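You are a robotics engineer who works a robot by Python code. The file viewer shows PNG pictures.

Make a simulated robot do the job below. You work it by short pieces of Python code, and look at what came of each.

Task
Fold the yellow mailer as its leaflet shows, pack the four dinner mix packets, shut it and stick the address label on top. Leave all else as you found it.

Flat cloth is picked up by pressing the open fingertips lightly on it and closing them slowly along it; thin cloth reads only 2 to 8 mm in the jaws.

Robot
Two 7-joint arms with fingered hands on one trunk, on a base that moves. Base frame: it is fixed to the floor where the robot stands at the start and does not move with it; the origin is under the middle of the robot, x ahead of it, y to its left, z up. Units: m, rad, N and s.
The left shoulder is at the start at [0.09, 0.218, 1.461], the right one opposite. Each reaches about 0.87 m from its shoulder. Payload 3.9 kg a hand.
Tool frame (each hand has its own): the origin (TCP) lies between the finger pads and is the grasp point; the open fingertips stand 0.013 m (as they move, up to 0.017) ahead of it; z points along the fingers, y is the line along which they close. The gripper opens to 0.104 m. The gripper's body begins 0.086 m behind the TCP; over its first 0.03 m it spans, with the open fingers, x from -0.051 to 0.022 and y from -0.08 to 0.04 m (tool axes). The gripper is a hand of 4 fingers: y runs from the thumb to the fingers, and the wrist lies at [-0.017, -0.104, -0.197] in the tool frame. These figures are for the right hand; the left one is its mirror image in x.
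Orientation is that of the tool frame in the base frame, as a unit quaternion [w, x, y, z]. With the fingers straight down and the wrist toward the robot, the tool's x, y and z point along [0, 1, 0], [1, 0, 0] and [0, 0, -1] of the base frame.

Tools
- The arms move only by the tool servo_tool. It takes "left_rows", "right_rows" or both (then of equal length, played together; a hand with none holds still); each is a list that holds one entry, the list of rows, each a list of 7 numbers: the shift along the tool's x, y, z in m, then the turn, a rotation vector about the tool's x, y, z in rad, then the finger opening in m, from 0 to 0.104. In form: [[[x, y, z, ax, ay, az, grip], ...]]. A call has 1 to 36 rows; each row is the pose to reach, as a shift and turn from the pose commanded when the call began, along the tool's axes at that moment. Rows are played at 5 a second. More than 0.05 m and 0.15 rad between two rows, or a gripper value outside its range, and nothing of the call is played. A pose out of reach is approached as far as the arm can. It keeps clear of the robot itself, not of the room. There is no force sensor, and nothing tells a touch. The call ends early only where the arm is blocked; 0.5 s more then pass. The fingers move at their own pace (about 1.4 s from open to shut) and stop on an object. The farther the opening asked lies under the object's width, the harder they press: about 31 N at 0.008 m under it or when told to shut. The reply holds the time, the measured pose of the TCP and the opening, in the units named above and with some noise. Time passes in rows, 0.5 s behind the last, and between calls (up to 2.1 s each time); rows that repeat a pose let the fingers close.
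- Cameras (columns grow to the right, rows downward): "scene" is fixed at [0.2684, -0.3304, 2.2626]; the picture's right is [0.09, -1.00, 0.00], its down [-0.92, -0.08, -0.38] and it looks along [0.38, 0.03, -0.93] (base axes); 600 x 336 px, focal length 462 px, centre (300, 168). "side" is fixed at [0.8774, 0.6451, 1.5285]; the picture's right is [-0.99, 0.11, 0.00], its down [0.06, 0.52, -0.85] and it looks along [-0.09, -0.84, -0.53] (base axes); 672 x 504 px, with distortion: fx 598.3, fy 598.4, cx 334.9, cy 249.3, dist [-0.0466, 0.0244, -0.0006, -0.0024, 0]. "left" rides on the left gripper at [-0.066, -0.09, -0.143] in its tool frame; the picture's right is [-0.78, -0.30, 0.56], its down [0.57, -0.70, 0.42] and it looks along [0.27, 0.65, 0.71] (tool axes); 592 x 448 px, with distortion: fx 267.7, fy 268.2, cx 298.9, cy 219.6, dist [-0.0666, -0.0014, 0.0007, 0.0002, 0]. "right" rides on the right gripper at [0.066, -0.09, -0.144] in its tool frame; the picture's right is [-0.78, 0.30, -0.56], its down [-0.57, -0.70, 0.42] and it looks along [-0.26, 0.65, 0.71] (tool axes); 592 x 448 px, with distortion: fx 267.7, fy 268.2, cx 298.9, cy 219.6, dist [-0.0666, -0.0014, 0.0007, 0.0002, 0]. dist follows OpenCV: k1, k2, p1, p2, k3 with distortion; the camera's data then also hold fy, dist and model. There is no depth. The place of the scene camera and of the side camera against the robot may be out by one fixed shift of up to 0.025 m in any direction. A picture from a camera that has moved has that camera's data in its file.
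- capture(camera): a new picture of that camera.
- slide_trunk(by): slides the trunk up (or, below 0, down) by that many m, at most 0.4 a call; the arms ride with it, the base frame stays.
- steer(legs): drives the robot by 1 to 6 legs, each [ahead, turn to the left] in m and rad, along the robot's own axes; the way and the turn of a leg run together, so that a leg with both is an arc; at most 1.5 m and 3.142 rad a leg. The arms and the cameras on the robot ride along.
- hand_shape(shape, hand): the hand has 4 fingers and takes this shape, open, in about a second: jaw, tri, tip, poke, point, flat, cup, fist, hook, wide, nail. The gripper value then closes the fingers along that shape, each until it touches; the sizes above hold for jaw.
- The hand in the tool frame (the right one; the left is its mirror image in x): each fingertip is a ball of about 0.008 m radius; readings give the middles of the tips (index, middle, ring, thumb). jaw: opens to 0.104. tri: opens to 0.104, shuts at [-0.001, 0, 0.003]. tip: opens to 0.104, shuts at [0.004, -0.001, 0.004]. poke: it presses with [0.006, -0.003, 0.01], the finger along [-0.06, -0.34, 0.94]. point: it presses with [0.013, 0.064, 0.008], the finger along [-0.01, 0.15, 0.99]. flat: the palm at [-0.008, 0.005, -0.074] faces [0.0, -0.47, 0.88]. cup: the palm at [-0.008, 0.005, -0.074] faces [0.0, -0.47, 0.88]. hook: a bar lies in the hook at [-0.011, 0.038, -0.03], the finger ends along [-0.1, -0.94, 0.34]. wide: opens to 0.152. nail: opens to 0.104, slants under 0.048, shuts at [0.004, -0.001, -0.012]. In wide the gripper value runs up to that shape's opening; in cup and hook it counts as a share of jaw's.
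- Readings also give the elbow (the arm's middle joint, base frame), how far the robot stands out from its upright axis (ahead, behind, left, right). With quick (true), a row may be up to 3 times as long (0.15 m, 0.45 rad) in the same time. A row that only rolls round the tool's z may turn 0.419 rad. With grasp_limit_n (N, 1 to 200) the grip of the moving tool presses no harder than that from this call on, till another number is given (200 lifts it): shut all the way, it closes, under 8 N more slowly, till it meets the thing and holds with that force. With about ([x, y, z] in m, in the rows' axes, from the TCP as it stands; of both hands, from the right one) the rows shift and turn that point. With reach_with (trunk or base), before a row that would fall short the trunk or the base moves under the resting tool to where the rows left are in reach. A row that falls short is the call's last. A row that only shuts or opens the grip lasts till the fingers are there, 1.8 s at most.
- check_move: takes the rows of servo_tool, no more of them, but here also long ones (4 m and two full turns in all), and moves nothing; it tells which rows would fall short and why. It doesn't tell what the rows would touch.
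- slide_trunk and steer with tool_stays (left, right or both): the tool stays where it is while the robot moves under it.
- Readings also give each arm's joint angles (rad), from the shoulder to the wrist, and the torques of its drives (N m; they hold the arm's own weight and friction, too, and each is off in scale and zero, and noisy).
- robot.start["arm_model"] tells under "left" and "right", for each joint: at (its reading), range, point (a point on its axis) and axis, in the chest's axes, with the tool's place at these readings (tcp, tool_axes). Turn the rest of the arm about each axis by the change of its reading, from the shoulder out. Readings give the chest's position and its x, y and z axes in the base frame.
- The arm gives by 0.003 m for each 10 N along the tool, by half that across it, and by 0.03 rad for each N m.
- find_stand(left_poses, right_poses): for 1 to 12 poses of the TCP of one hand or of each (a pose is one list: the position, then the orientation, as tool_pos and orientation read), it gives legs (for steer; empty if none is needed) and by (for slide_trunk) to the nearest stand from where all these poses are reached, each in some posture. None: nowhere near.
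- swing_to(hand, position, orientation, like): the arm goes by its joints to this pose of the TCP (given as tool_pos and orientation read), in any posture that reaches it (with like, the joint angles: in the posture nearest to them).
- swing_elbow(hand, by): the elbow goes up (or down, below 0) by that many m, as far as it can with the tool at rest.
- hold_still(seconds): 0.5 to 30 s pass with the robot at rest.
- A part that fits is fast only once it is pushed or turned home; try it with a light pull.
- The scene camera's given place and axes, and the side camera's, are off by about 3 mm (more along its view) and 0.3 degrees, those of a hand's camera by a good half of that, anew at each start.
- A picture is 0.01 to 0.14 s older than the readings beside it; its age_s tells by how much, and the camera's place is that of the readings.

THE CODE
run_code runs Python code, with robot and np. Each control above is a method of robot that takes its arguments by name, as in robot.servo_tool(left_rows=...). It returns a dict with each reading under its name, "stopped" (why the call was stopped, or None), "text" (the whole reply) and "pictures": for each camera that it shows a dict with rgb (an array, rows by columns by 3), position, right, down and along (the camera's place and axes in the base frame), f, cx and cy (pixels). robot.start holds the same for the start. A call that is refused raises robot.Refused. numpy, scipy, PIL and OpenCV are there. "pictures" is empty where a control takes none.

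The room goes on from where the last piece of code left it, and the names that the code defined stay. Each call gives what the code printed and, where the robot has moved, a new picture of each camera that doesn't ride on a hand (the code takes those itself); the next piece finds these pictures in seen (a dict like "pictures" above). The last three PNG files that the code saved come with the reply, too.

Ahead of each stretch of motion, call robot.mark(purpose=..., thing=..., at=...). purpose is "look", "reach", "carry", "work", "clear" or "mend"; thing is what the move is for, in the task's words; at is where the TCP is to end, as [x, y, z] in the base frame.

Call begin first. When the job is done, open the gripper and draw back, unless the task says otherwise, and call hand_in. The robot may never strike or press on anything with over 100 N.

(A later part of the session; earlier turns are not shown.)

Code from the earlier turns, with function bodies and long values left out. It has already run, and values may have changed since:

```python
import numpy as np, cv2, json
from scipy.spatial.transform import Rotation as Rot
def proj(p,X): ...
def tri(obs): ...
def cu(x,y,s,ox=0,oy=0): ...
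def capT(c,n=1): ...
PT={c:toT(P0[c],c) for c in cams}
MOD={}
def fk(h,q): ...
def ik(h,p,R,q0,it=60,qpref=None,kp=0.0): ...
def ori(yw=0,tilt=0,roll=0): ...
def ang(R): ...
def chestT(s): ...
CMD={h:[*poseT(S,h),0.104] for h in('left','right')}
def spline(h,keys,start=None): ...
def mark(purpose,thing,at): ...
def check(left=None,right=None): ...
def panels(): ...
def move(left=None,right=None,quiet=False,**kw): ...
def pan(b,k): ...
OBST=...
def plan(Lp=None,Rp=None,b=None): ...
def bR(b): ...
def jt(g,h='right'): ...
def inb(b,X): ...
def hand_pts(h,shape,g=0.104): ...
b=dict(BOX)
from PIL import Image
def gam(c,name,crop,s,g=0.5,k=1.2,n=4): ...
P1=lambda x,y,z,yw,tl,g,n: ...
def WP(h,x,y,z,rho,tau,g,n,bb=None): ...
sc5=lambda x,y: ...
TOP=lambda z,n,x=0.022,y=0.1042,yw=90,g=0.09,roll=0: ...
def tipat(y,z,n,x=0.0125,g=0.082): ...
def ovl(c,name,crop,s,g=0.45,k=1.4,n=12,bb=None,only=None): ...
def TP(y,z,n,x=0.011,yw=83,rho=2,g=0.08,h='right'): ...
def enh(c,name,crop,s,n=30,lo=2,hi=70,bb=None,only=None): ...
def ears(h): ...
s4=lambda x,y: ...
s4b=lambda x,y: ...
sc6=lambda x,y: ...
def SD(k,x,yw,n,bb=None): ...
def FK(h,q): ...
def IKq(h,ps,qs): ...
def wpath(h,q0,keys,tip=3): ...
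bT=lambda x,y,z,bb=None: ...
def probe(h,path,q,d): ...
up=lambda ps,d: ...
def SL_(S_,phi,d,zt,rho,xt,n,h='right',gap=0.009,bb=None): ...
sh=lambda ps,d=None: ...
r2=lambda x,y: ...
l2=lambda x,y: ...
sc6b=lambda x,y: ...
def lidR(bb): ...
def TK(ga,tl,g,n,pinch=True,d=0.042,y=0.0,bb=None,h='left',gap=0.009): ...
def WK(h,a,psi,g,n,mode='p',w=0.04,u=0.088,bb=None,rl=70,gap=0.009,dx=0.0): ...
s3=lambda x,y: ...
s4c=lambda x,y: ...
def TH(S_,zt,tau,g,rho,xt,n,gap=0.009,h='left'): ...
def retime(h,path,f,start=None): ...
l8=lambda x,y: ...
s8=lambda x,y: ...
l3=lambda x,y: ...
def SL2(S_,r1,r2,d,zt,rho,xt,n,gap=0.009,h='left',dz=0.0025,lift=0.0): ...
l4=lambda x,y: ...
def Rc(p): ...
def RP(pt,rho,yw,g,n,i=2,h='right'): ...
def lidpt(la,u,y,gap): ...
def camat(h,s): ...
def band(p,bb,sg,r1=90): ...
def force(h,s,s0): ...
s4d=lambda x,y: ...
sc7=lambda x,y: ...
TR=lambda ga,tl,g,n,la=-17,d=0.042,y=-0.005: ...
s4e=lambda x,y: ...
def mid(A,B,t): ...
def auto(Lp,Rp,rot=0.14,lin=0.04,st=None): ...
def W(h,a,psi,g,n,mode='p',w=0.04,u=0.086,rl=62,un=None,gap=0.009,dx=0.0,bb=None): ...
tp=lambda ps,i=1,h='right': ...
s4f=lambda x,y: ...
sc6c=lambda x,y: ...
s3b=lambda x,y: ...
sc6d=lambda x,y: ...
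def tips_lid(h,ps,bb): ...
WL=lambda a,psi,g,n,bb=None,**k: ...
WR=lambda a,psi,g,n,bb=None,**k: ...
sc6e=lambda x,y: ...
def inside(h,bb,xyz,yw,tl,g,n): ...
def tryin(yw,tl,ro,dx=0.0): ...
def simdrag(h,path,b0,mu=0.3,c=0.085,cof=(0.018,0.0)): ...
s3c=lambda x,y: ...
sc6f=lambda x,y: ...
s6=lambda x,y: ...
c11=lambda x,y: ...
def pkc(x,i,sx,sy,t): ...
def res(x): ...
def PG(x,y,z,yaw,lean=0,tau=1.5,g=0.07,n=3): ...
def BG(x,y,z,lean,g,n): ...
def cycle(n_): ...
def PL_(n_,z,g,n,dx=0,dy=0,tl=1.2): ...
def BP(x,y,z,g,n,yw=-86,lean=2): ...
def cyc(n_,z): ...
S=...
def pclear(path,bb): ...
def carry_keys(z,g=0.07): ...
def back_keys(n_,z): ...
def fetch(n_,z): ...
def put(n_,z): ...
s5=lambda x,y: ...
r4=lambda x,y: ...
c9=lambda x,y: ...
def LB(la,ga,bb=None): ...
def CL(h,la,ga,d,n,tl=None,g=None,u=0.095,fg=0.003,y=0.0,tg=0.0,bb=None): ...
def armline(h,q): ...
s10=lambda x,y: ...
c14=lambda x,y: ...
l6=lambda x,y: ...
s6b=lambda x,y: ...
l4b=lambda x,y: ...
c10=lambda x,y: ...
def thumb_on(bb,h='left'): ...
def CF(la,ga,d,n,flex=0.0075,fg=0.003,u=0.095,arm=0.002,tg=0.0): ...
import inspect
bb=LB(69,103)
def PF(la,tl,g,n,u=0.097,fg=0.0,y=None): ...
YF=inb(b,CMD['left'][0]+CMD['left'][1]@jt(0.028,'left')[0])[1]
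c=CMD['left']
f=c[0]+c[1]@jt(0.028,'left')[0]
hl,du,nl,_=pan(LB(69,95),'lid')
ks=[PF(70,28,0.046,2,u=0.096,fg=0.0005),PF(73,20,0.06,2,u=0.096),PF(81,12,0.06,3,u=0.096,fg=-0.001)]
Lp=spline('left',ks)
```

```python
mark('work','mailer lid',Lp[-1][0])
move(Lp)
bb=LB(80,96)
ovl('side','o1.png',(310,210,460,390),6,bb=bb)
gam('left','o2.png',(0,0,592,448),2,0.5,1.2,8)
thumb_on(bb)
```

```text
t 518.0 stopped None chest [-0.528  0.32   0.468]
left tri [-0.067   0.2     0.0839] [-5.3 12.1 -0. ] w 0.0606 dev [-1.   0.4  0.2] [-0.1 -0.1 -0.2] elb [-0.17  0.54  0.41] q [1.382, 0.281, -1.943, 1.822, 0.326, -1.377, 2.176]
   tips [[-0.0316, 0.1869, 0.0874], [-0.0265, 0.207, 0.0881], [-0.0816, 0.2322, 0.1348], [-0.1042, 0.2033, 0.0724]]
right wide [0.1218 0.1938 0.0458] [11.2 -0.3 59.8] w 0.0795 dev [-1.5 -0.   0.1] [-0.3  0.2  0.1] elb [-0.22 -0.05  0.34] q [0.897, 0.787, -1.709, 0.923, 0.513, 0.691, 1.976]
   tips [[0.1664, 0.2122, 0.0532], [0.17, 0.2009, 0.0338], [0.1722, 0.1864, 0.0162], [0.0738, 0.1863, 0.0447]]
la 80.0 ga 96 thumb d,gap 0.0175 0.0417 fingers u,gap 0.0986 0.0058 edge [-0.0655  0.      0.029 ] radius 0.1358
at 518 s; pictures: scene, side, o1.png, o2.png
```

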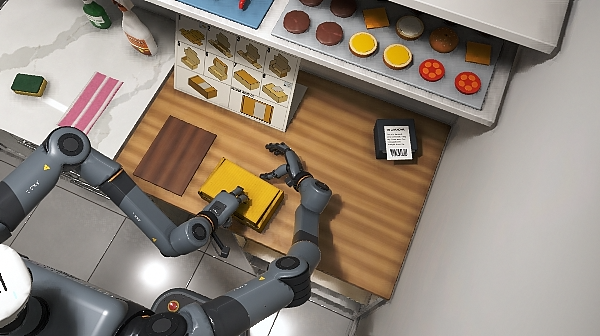

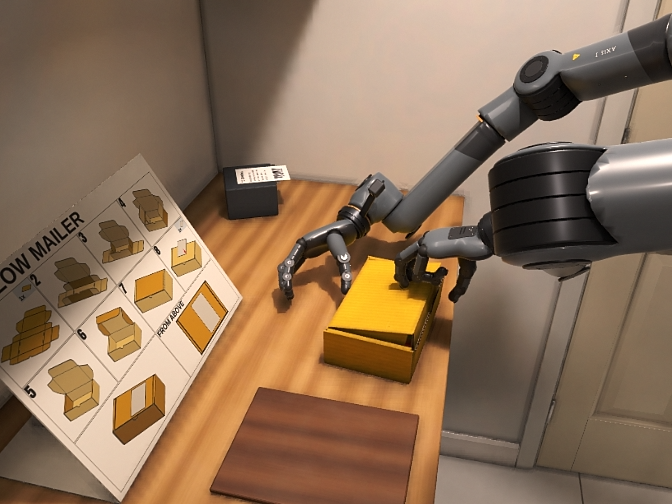

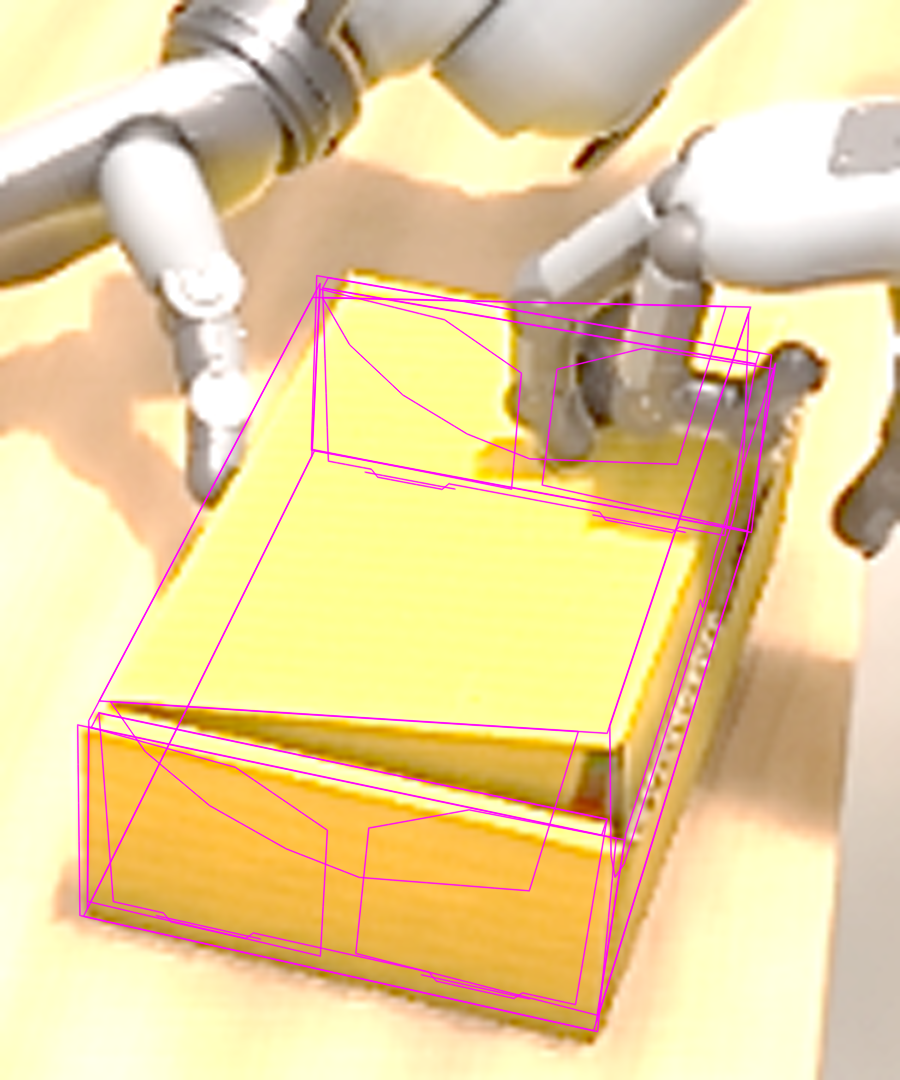

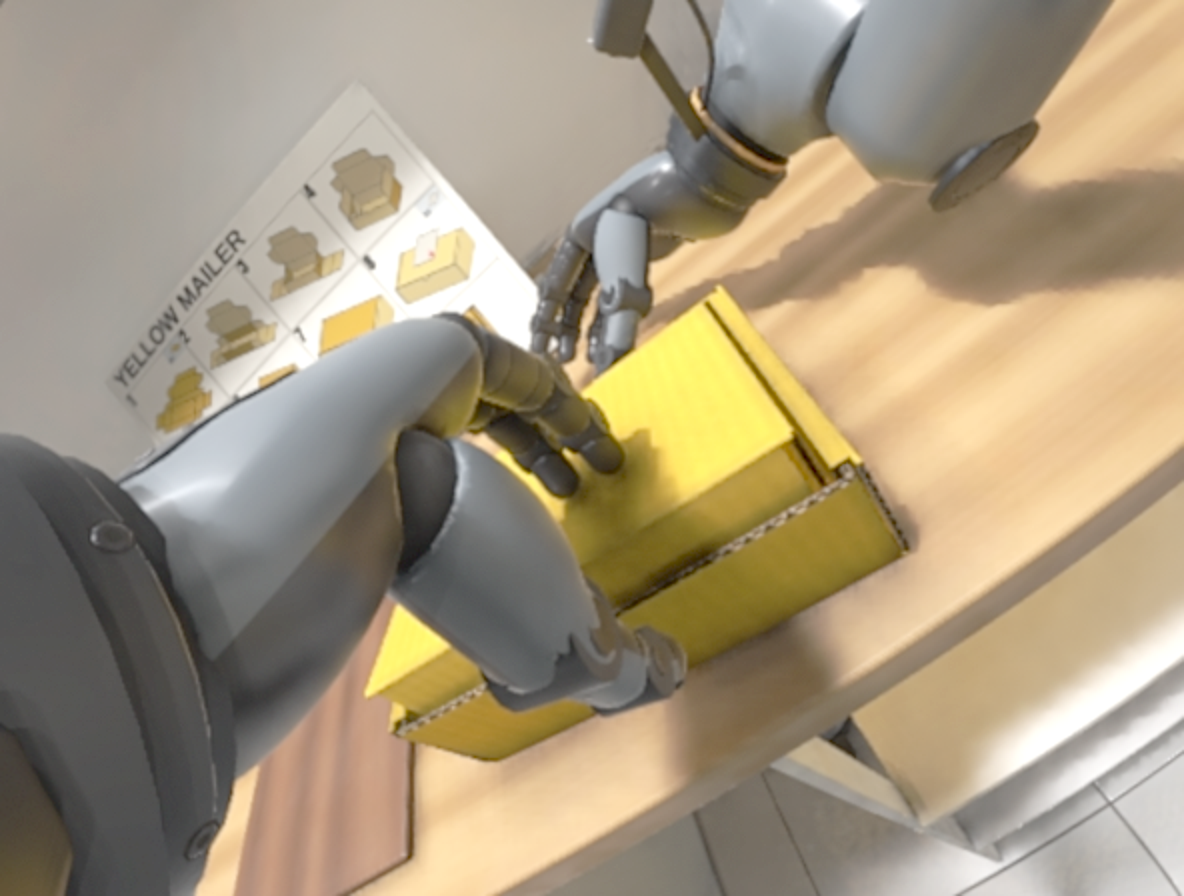

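```python
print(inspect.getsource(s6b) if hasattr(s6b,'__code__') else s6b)
print({k:np.round(v[3],4).tolist() for k,v in panels().items() if k in('base','lid','F','B','SL')})
c=CMD['left']; f=c[0]+c[1]@jt(0.06,'left')[0]; print(f)
R=bR(b)@ori(0,8); f2=f+np.array([-0.001,0,0]); f2[2]=0.0695
Lp=spline('left',[(f2-R@jt(0.06,'left')[0],R,0.06,5)])
mark('work','mailer lid',Lp[-1][0])
move(Lp)
bb=LB(90,90)
ovl('side','o1.png',(310,210,460,390),6,bb=bb)
gam('left','o2.png',(0,0,592,448),2,0.5,1.2,8)
```

```text
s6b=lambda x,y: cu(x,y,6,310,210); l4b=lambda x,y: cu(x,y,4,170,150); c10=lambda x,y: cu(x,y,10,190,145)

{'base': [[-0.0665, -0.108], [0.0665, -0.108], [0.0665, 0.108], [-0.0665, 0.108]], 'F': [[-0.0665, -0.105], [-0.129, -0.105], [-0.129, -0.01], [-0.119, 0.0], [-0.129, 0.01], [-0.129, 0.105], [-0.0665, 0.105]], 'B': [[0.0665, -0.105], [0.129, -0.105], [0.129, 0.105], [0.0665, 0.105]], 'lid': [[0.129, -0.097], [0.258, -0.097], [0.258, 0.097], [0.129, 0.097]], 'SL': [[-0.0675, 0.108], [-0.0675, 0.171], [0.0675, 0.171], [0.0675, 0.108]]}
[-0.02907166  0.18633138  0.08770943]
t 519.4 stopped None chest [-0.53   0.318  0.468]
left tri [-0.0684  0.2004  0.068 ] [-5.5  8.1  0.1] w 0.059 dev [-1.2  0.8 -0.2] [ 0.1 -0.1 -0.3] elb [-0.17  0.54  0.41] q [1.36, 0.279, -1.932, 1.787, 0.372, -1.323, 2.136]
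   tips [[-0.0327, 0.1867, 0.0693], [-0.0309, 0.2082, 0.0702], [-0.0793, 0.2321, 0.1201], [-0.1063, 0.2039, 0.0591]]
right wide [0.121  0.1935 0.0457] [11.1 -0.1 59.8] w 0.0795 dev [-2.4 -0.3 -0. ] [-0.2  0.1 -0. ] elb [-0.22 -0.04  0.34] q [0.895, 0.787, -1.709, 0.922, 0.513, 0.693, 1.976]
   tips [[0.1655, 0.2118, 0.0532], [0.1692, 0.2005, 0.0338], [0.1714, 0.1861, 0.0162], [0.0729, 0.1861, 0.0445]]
at 519 s; pictures: scene, side, o1.png, o2.png
```

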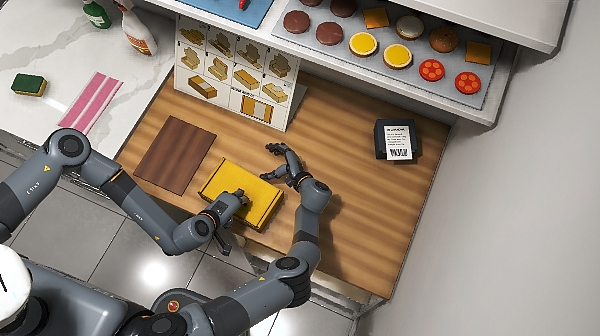

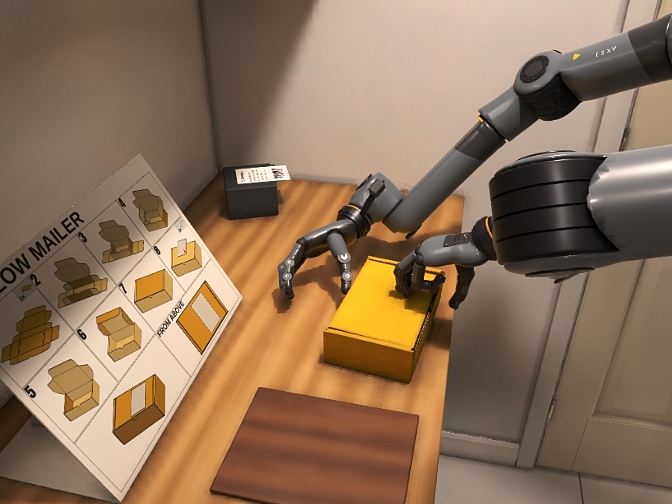

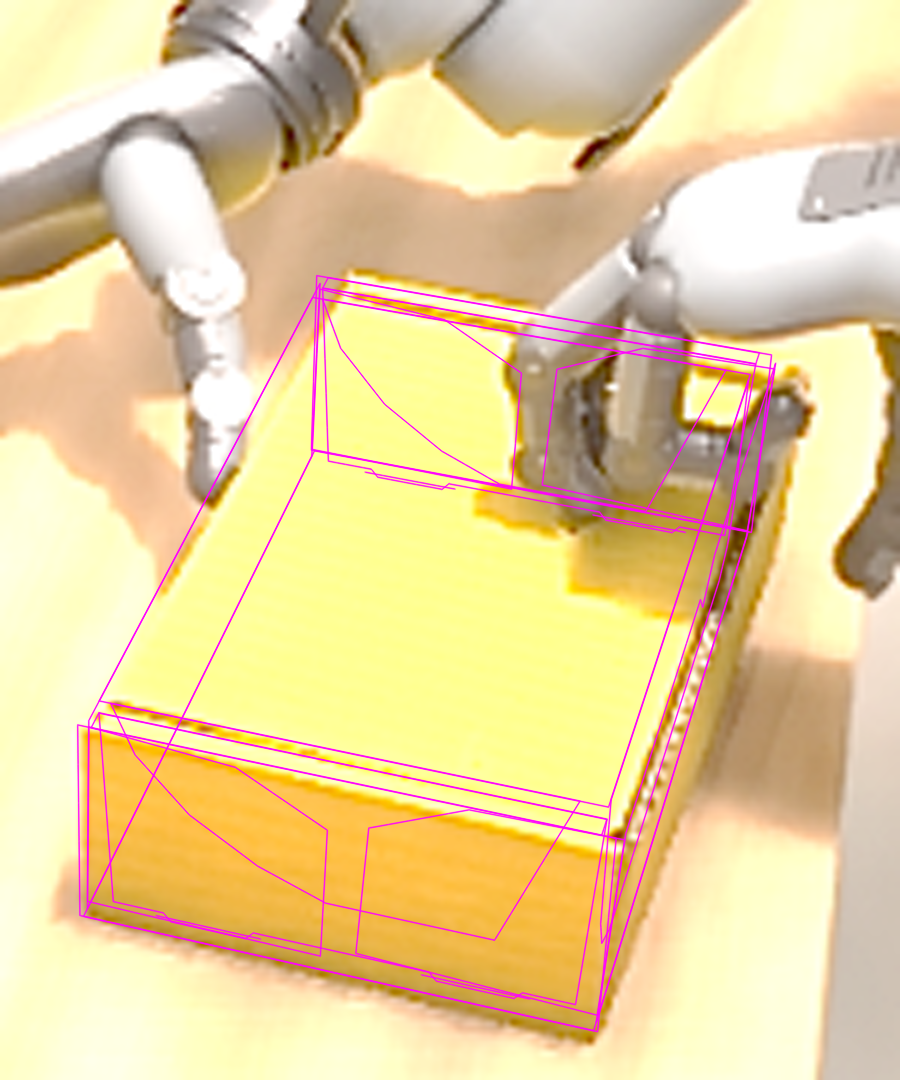

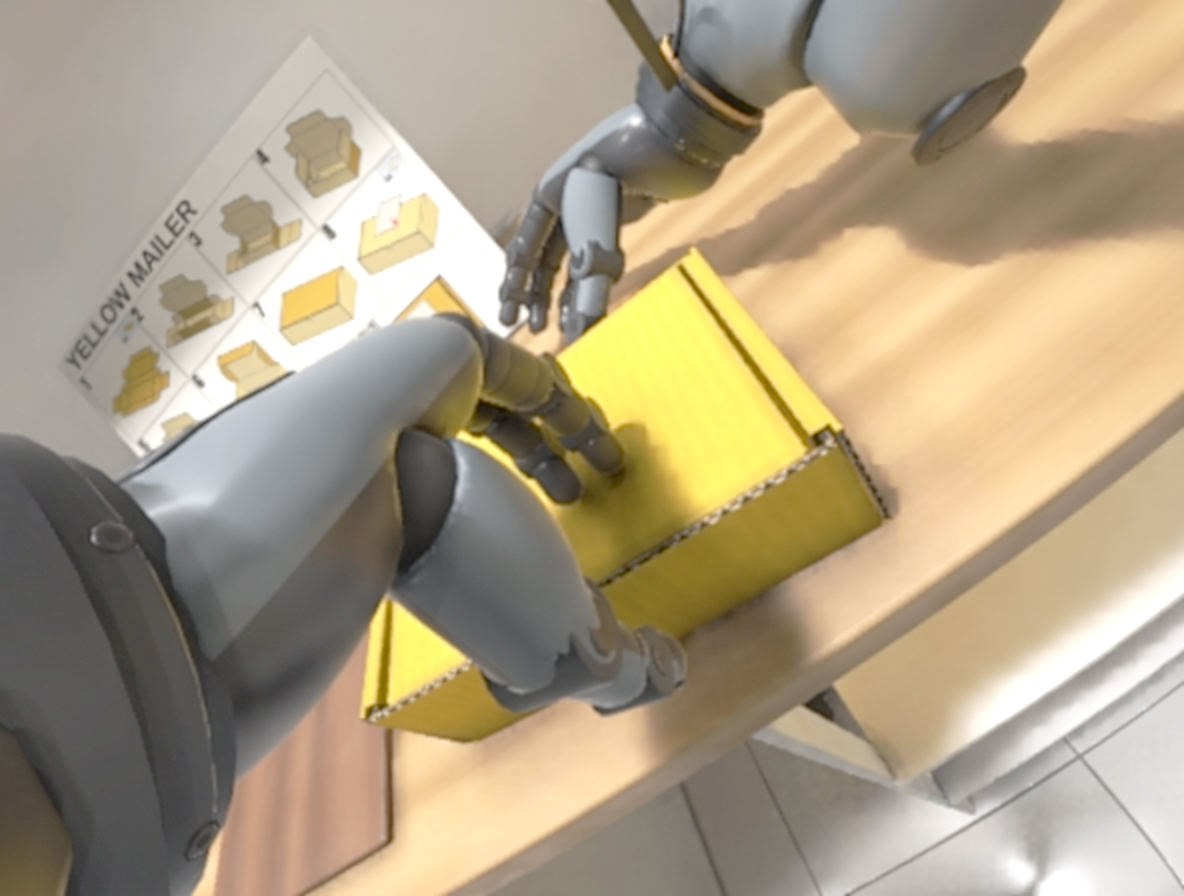

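```python
gam('side','o1.png',(200,145,310,235),10,0.7,1.1,16)
gam('side','o2.png',(90,220,250,460),5,0.9,1.0,16)
gam('right','o3.png',(0,0,592,448),2,0.6,1.1,8)
print(OBST)
```

```text
{'table': ((0.195, 0.6, -0.02), (0.305, 0.9, 0.02)), 'wall': ((0, -0.4, 0), (2, 0.1, 2)), 'printer': ((0.365, -0.14, 0.037), (0.053, 0.056, 0.037), array([[ 0.90630779, -0.42261826,  0.        ],
       [ 0.42261826,  0.90630779,  0.        ],
       [ 0.        ,  0.        ,  1.        ]])), 'leaflet': (array([0.32461892, 0.39      , 0.14500925]), (0.003, 0.2, 0.16), array([[ 0.90630779,  0.        ,  0.42261826],
       [ 0.        ,  1.        ,  0.        ],
       [-0.42261826,  0.        ,  0.90630779]])), 'board': ((0.04, 0.49, 0.008), (0.115, 0.09, 0.009)), 'shelf': ((0.35, 0.4, 0.58), (0.17, 0.8, 0.03))}
at 519 s; pictures: o1.png, o2.png, o3.png
```

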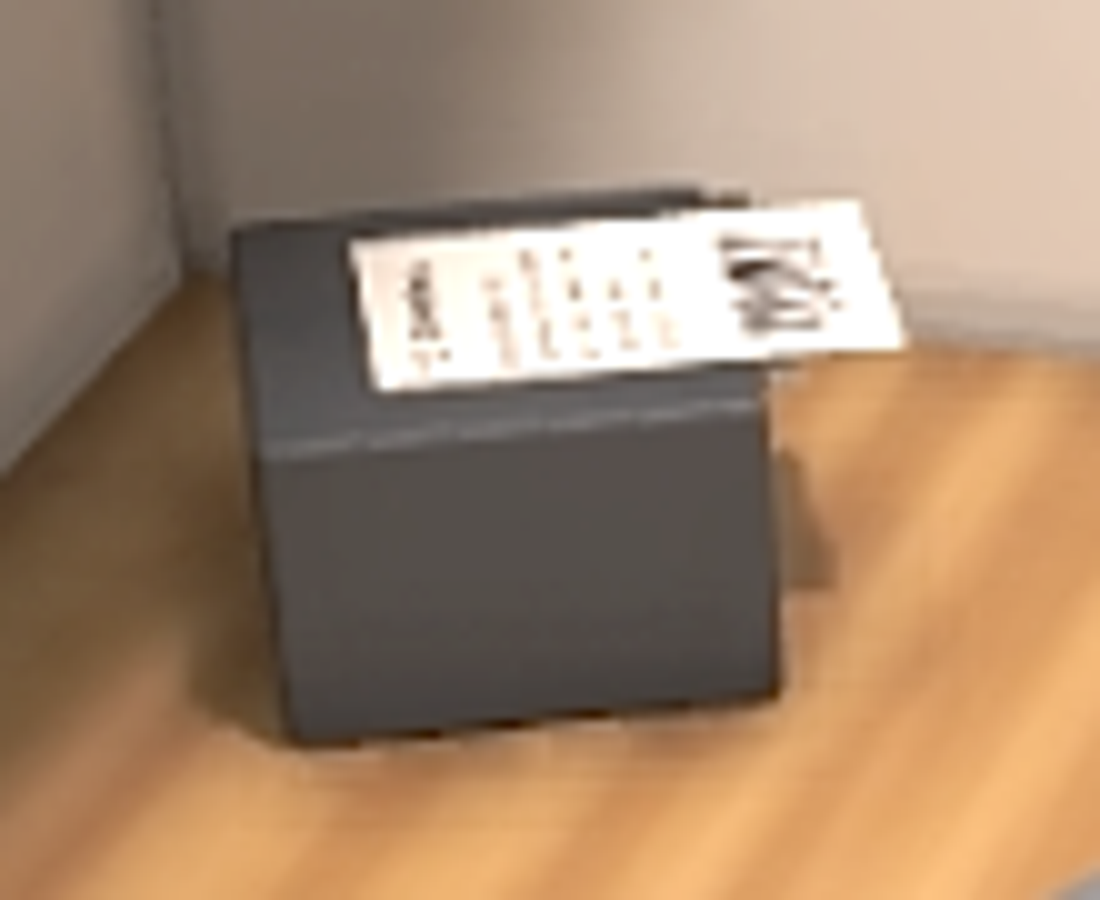

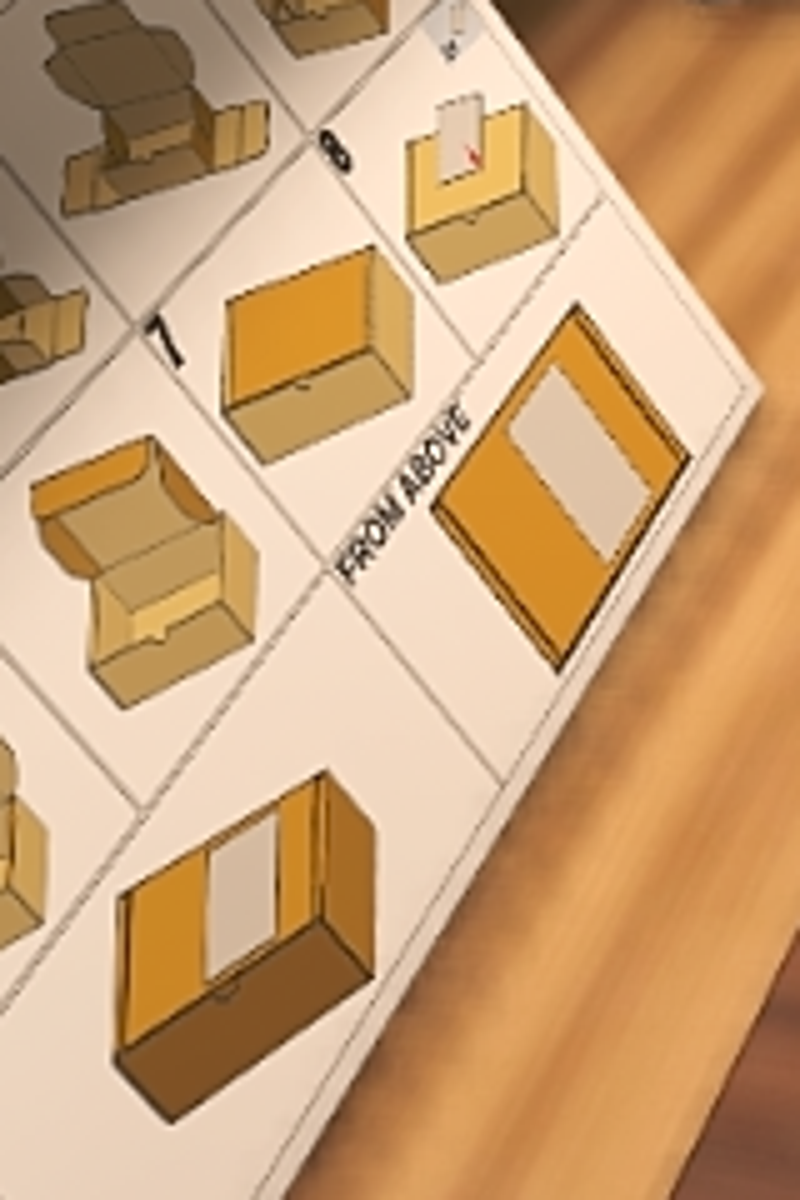

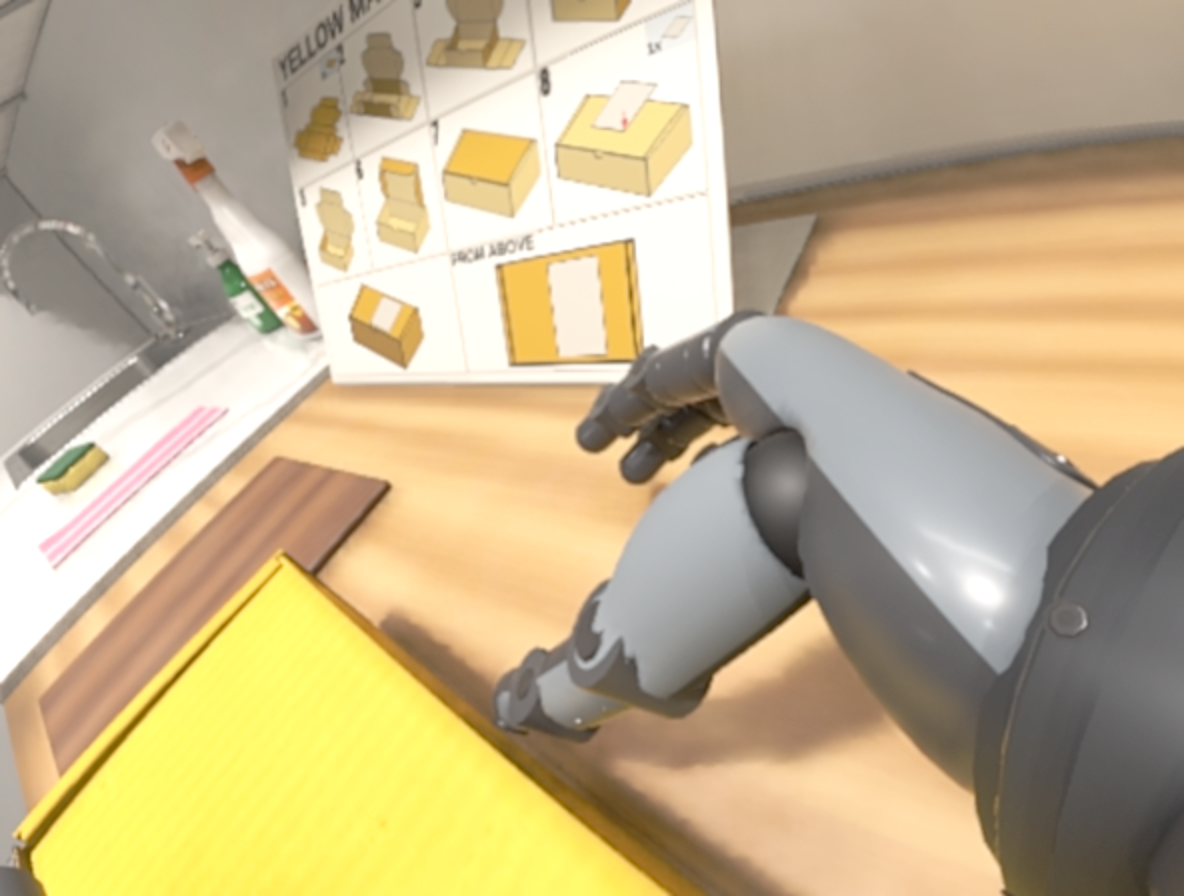

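```python
import cv2
p=capT('right',24); PT['right']=p
# rectify onto the leaflet plane
c0=np.array([0.32461892,0.39,0.14500925]); ex=np.array([0,-1.,0]); ez=np.array([0.42261826,0,0.90630779])
us=np.arange(0.0,0.215,0.0002); vs=np.arange(0.0,-0.165,-0.0002)
U,V=np.meshgrid(us,vs); X=c0+U[...,None]*ex+V[...,None]*ez
uv=proj(p,X.reshape(-1,3)).reshape(U.shape+(2,)).astype(np.float32)
im=cv2.remap(p['rgb'].astype(np.uint8),uv[...,0],uv[...,1],cv2.INTER_CUBIC)
Image.fromarray(im).save('o1.png'); print(im.shape)
gam('scene','o2.png',(360,105,435,180),12,1.0,1.0,24)
```

```text
(825, 1075, 3)
at 519 s; pictures: o1.png, o2.png
```

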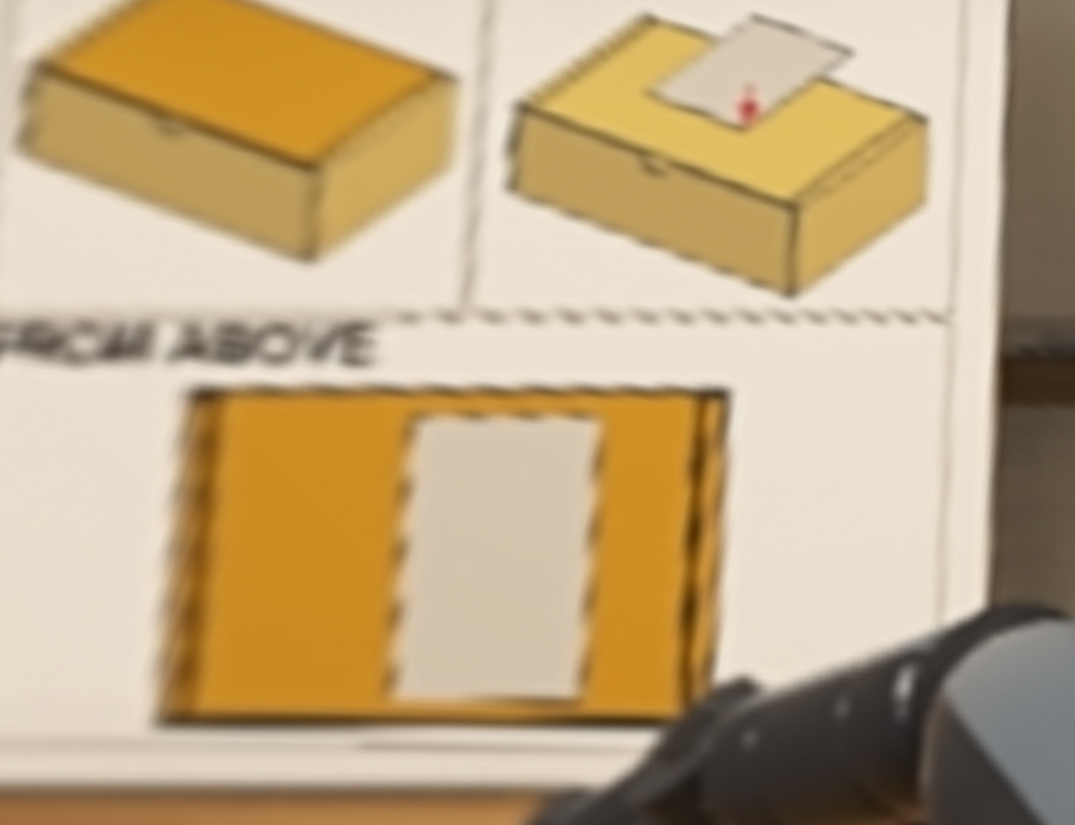

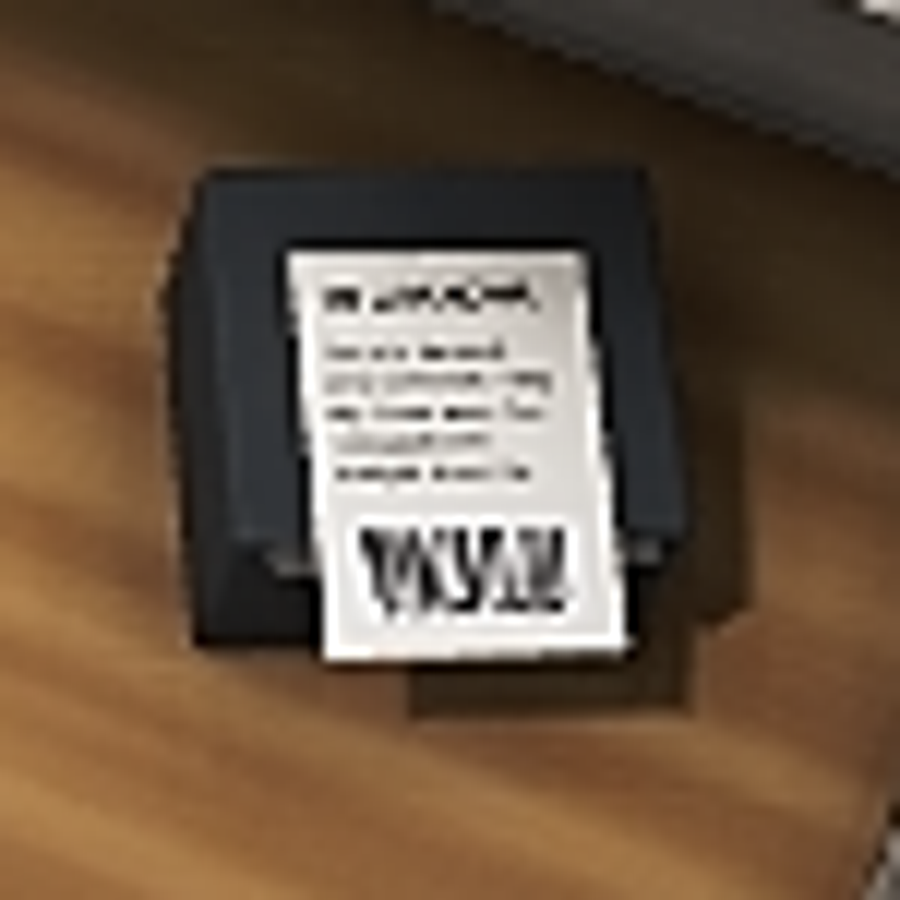

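```python
sc=lambda x,y: cu(x,y,12,360,105); sd=lambda x,y: cu(x,y,10,200,145)
LBL={}
for k,a_,b_ in [('BL',(288,252),(376,392)),('BR',(586,251),(351,243)),('FR',(630,655),(860,200)),('FL',(324,660),(908,347))]:
    r=tri([(PT['scene'],sc(*a_)),(PT['side'],sd(*b_))]); print(k,r); LBL[k]=r
print(S['text'][:3000])
cp,cR=chestT(S)
for h in('left','right'):
    P=fk(h,np.array(S[h+'_joint angles']))[2]@cR.T+cp; print(h,P.round(3)); print(MOD[h]['rg'].T)
print(cR.round(3))
```

```text
BL (array([ 0.37048446, -0.0976714 ,  0.07541131]), [array([-0. ,  0.2]), array([-0.2, -0.1])])
BR (array([ 0.40297566, -0.16896982,  0.07507589]), [array([-0.,  0.]), array([-0., -0.])])
FR (array([ 0.29785787, -0.21639004,  0.07537853]), [array([ 0., -0.]), array([0., 0.])])
FL (array([ 0.26562499, -0.14570073,  0.07457891]), [array([ 0., -0.]), array([0., 0.])])
clock: 519.4
left_tool_pos: [0.6423, -0.1032, 0.969]
left_orientation: [0.059, 0.839, 0.54, 0.039]
left_width: 0.059
left_shape: tri
left_fingertips: [[-0.0102, 0.0367, 0.0039], [0.0114, 0.0366, 0.003], [0.0306, -0.0064, -0.0535], [-0.0002, -0.0389, 0.0034]]
left_joint angles: [1.36, 0.279, -1.932, 1.787, 0.372, -1.323, 2.136]
left_joint torques: [12.8, 1.83, 4.88, 1.05, -0.36, -0.07, -0.07]
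left_elbow: [0.659, 0.2536, 1.3088]
right_tool_pos: [0.8192, -0.1713, 0.9467]
right_orientation: [-0.328, 0.654, 0.569, 0.375]
right_width: 0.0795
right_shape: wide
right_fingertips: [[0.0113, 0.0472, 0.0043], [-0.0114, 0.0487, 0.0039], [-0.0339, 0.0481, 0.0001], [-0.0001, -0.0486, 0.0024]]
right_joint angles: [0.895, 0.787, -1.709, 0.922, 0.513, 0.693, 1.976]
right_joint torques: [14.78, 9.28, 7.16, -1.48, 0.25, 0.89, -0.13]
right_elbow: [0.4197, -0.2853, 1.246]
left joints allow a turn about the tool's z of: [3.142, -1.571]
trunk travel left (down, up): [-0.821, 0.119]
robot x, y, heading: [0.2453, 0.1557, -0.292]
stands out: [0.725, 0.242, 0.291, 0.449]
chest position: [0.244, 0.1579, 1.3691]
chest axes: [[0.958, -0.2866, 0.0005], [0.2866, 0.958, 0.0002], [-0.0005, 0.0, 1.0]]
left [[-0.466  0.474  0.468]
 [-0.449  0.54   0.484]
 [-0.364  0.547  0.466]
 [-0.169  0.539  0.406]
 [-0.17   0.45   0.337]
 [-0.199  0.229  0.248]
 [-0.16   0.226  0.209]]
[[-1.15192 -0.40143 -2.56563  0.03491 -2.86234 -2.00713 -3.00197]
 [ 2.96706  2.56563  2.56563  2.51327  2.86234  2.00713  3.00197]]
right [[-0.454  0.167  0.468]
 [-0.435  0.101  0.476]
 [-0.373  0.05   0.442]
 [-0.222 -0.046  0.344]
 [-0.141 -0.048  0.265]
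 [ 0.053 -0.002  0.131]
 [ 0.078  0.041  0.108]]
[[-1.15192 -0.40143 -2.56563  0.03491 -2.86234 -2.00713 -3.00197]
 [ 2.96706  2.56563  2.56563  2.51327  2.86234  2.00713  3.00197]]
[[ 0.999 -0.04  -0.   ]
 [ 0.04   0.999 -0.   ]
 [ 0.     0.     1.   ]]
at 519 s; pictures: none, as the robot has not moved
```

```python
LC={k:v[0] for k,v in LBL.items()}
Lf=(LC['FL']+LC['FR'])/2; Lb=(LC['BL']+LC['BR'])/2; La=(Lb-Lf); La[2]=0; print(np.linalg.norm(La),np.degrees(np.arctan2(La[1],La[0]))); La/=np.linalg.norm(La)
cp0,cR=chestT(S); rng=np.random.default_rng(0)
def sols(h,ps,dz,N=60):
    c=cp0+np.array([0,0,dz]); rg=MOD[h]['rg']; out=[]
    for i in range(N):
        q0=np.array(S[h+'_joint angles']); q0[4:]=rng.uniform(rg[4:,0],rg[4:,1]); q0[:4]+=rng.normal(0,0.15,4); q0=np.clip(q0,rg[:,0],rg[:,1])
        q,e=ik(h,cR.T@(ps[0]-c),cR.T@ps[1],q0,80)
        if e<1e-3:
            P=fk(h,q)[2]@cR.T+c; out.append((np.minimum(q-rg[:,0],rg[:,1]-q).min(),q,P))
    out.sort(key=lambda x:-x[0]); seen_=[]
    for m,q,P in out:
        if all(np.abs(q-s_).max()>0.7 for s_ in seen_): seen_.append(q); print('   m %.2f'%m,q.round(2),'elb',P[3].round(2),'wr',P[5].round(3))
        if len(seen_)>=4: break
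    if not out: print('   none')
P0=Lf+0.014*La
for nm,R in [('A-10',ori(-10,63)),('A0',ori(0,63)),('B-5',ori(-5,90)@Rot.from_rotvec([0,0,np.pi]).as_matrix())]:
    for dz in(-0.14,-0.2,-0.25):
        print(nm,dz); sols('right',(P0,R),dz,30)
for n,p_,r in hand_pts('right','jaw',0.0): print(n,np.round(p_,3),r)
```

```text
0.11532677524991795 24.445162130741785
A-10 -0.14
   m 0.79 [ 0.77  0.9  -0.91  0.82  1.72  0.56 -0.38] elb [-0.24 -0.08  0.22] wr [ 0.072 -0.153  0.071]
   m 0.73 [ 0.63  0.65 -0.27  0.77  0.98  0.36 -0.23] elb [-0.25 -0.04  0.16] wr [ 0.072 -0.153  0.071]
   m 0.45 [ 0.74  0.42  0.31  0.49 -0.16  0.44  0.33] elb [-0.22  0.01  0.16] wr [ 0.072 -0.153  0.071]
   m 0.23 [ 0.87  0.85 -1.03  0.32 -1.98 -0.61 -2.77] elb [-0.22 -0.06  0.22] wr [ 0.072 -0.153  0.071]
A-10 -0.2
   m 1.02 [ 0.56  0.71 -0.04  1.06  1.57  0.1  -0.91] elb [-0.27 -0.06  0.1 ] wr [ 0.072 -0.153  0.071]
   m 0.85 [ 0.79  1.07 -0.9   1.05  2.01  0.5  -0.62] elb [-0.26 -0.11  0.19] wr [ 0.072 -0.153  0.071]
   m 0.78 [ 0.64  0.47  0.21  0.81 -0.03  0.21  0.34] elb [-0.24 -0.01  0.09] wr [ 0.072 -0.153  0.071]
   m 0.64 [ 0.74  0.34  0.61  0.67 -0.82  0.36  0.72] elb [-0.22  0.02  0.09] wr [ 0.072 -0.153  0.071]
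A-10 -0.25
   m 0.93 [0.61 0.52 0.16 1.01 0.23 0.03 0.16] elb [-0.25 -0.02  0.04] wr [ 0.072 -0.153  0.071]
   m 0.66 [ 0.78  1.15 -0.78  1.15  2.2   0.42 -0.84] elb [-0.27 -0.13  0.16] wr [ 0.072 -0.153  0.071]
   m 0.03 [ 0.7   1.02 -0.49  0.79 -2.15 -0.28 -2.97] elb [-0.26 -0.11  0.13] wr [ 0.072 -0.153  0.071]
A0 -0.14
   m 0.43 [ 0.91  0.8  -1.32  0.47  1.43  0.71  0.26] elb [-0.21 -0.05  0.22] wr [ 0.072 -0.192  0.071]
   m 0.31 [ 0.85  0.62  0.69  0.35  2.01 -0.69 -2.1 ] elb [-0.21 -0.04  0.21] wr [ 0.072 -0.192  0.071]
   m 0.30 [ 1.04  0.72 -2.04  0.34  2.01  0.83  0.36] elb [-0.2  -0.02  0.22] wr [ 0.072 -0.192  0.071]
A0 -0.2
   m 0.87 [ 0.93  1.09 -1.28  0.91  1.67  0.59 -0.02] elb [-0.24 -0.1   0.21] wr [ 0.072 -0.192  0.071]
   m 0.60 [ 0.67  0.67 -0.14  0.64  0.08  0.42  0.61] elb [-0.24 -0.04  0.12] wr [ 0.072 -0.192  0.071]
   m 0.45 [ 0.75  0.53  0.33  0.49 -0.63  0.54  0.84] elb [-0.22 -0.02  0.12] wr [ 0.072 -0.192  0.071]
   m 0.42 [ 0.94  1.01 -1.1   0.45 -2.22 -0.6  -2.45] elb [-0.23 -0.09  0.2 ] wr [ 0.072 -0.192  0.071]
A0 -0.25
   m 1.01 [ 1.06  1.22 -1.41  1.05  1.85  0.57 -0.1 ] elb [-0.25 -0.12  0.2 ] wr [ 0.072 -0.192  0.071]
   m 0.93 [ 0.62  0.88 -0.36  0.96  0.77  0.22  0.21] elb [-0.26 -0.09  0.09] wr [ 0.072 -0.192  0.071]
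   m 0.76 [ 0.64  0.73 -0.13  0.8   0.    0.3   0.72] elb [-0.25 -0.06  0.07] wr [ 0.072 -0.192  0.071]
   m 0.61 [ 0.72  0.54  0.35  0.64 -0.83  0.46  1.07] elb [-0.23 -0.02  0.06] wr [ 0.072 -0.192  0.071]
B-5 -0.14
   m 0.81 [ 1.14  1.11 -1.65  1.    1.01 -0.18 -2.19] elb [-0.23 -0.1   0.31] wr [ 0.1   -0.141  0.179]
   m 0.70 [ 1.17  1.08 -1.85  0.74 -0.25  0.16 -0.81] elb [-0.22 -0.09  0.3 ] wr [ 0.1   -0.141  0.179]
   m 0.58 [ 0.99  1.04 -1.32  0.61 -0.98  0.31 -0.47] elb [-0.23 -0.09  0.27] wr [ 0.1   -0.141  0.179]
   m 0.47 [ 1.01  0.23  0.99  0.77 -0.09 -0.84  2.54] elb [-0.18  0.06  0.2 ] wr [ 0.1   -0.141  0.179]
B-5 -0.2
   m 0.75 [ 1.32  1.22 -1.79  1.14  1.16 -0.23 -2.25] elb [-0.23 -0.11  0.29] wr [ 0.1   -0.141  0.179]
   m 0.74 [ 1.25  1.18 -1.74  0.78 -0.74  0.28 -0.41] elb [-0.23 -0.1   0.27] wr [ 0.1   -0.141  0.179]
   m 0.33 [ 1.47  1.16 -2.23  0.95  0.16  0.11 -1.  ] elb [-0.22 -0.09  0.31] wr [ 0.1   -0.141  0.179]
B-5 -0.25
   m 0.77 [ 1.31  1.24 -1.66  0.81 -0.95  0.39 -0.26] elb [-0.24 -0.11  0.25] wr [ 0.1   -0.141  0.179]
   m 0.54 [ 1.29  1.28 -1.57  1.2   1.26 -0.39 -2.46] elb [-0.24 -0.12  0.25] wr [ 0.1   -0.141  0.179]
   m 0.17 [ 1.74  1.16 -2.4   1.19  1.42 -0.08 -2.16] elb [-0.22 -0.08  0.31] wr [ 0.1   -0.141  0.179]
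   m 0.12 [ 1.67  1.18 -2.44  1.02  0.21  0.14 -0.96] elb [-0.22 -0.09  0.3 ] wr [ 0.1   -0.141  0.179]
itip [0.007 0.008 0.004] 0.008
id [ 0.01   0.025 -0.016] 0.009
ipip [ 0.012  0.042 -0.036] 0.0105
ip [ 0.012  0.032 -0.057] 0.0095
imcp [ 0.012  0.022 -0.078] 0.012
mtip [-0.011  0.008  0.004] 0.008
md [-0.011  0.025 -0.016] 0.009
mpip [-0.011  0.042 -0.036] 0.0105
mp [-0.011  0.035 -0.057] 0.0095
mmcp [-0.011  0.028 -0.078] 0.012
rtip [-0.03   0.008  0.   ] 0.008
rd [-0.032  0.025 -0.018] 0.009
rpip [-0.034  0.042 -0.036] 0.0105
rp [-0.034  0.032 -0.057] 0.0095
rmcp [-0.033  0.022 -0.078] 0.012
ttip [ 0.    -0.008  0.003] 0.008
td [ 0.    -0.025 -0.017] 0.01
tm [ 0.    -0.042 -0.037] 0.012
tp [ 0.    -0.038 -0.064] 0.017
tb [ 0.   -0.03 -0.09] 0.02
palm [ 0.003 -0.003 -0.092] 0.018
palm [ 0.003 -0.03  -0.11 ] 0.023
palm [-0.028 -0.003 -0.092] 0.018
palm [-0.028 -0.03  -0.11 ] 0.023
flange [-0.017 -0.062 -0.14 ] 0.038
wrist [-0.017 -0.104 -0.197] 0.052
cam [ 0.069 -0.097 -0.151] 0.018
cam [ 0.03  -0.085 -0.15 ] 0.012
at 519 s; pictures: none, as the robot has not moved
```

```python
gam('side','o1.png',(310,230,460,390),6,0.8,1.1,12); gam('scene','o2.png',(185,150,305,245),8,1.0,1.0,12)
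RA=ori(-8,61); PA=Lf+0.014*La; PA[2]=0.0767
dA=np.array([np.cos(np.radians(-8)),np.sin(np.radians(-8)),0])
PRE=PA-0.05*dA+[0,0,0.002]
c=CMD['right']; Rm_=mid(c[1],RA,0.55); print(ang(Rm_))
Rp=spline('right',[(c[0]+[0.012,-0.008,0.012],mid(c[1],RA,0.03),0.08,2),(np.array([0.195,0.02,0.11]),Rm_,0.104,7)])
l=CMD['left']
Lp=spline('left',[(l[0]+[0,0,0.04],l[1],0.059,3),(np.array([0.02,0.30,0.16]),ori(-90,5),0.04,9)])
Lp,Rp=auto(Lp,Rp)
plan(Lp,Rp,LB(90,90))
```

```text
[-7.7 31.4 29.1]
left n 15 steps [0.017 0.141]
  err 0.000 ymin 0.22 marg 0.23
  q [ 1.81  0.62 -2.34  1.5   0.36  0.54  1.19] err 0.000 elb [-0.17  0.6   0.56] wr [0.04 0.42 0.35] ymin 0.38 marg 0.23 j3
right n 15 steps [0.031 0.141]
  err 0.000 ymin -0.11 marg 0.86
  q [ 0.32  0.8  -0.55  1.28  0.28  0.    1.06] err 0.000 elb [-0.33 -0.09  0.28] wr [ 0.01 -0.07  0.2 ] ymin -0.09 marg 1.20 j2
every row is in reach
left 
  left near: lid 4mm(itip@0)
  right near: table 13mm(rtip@0), B 6mm(ttip@0), lid 8mm(td@0)
  hand-hand (np.float64(0.097), 'itip', 'td', 0)
at 519 s; pictures: scene, side, o1.png, o2.png
```

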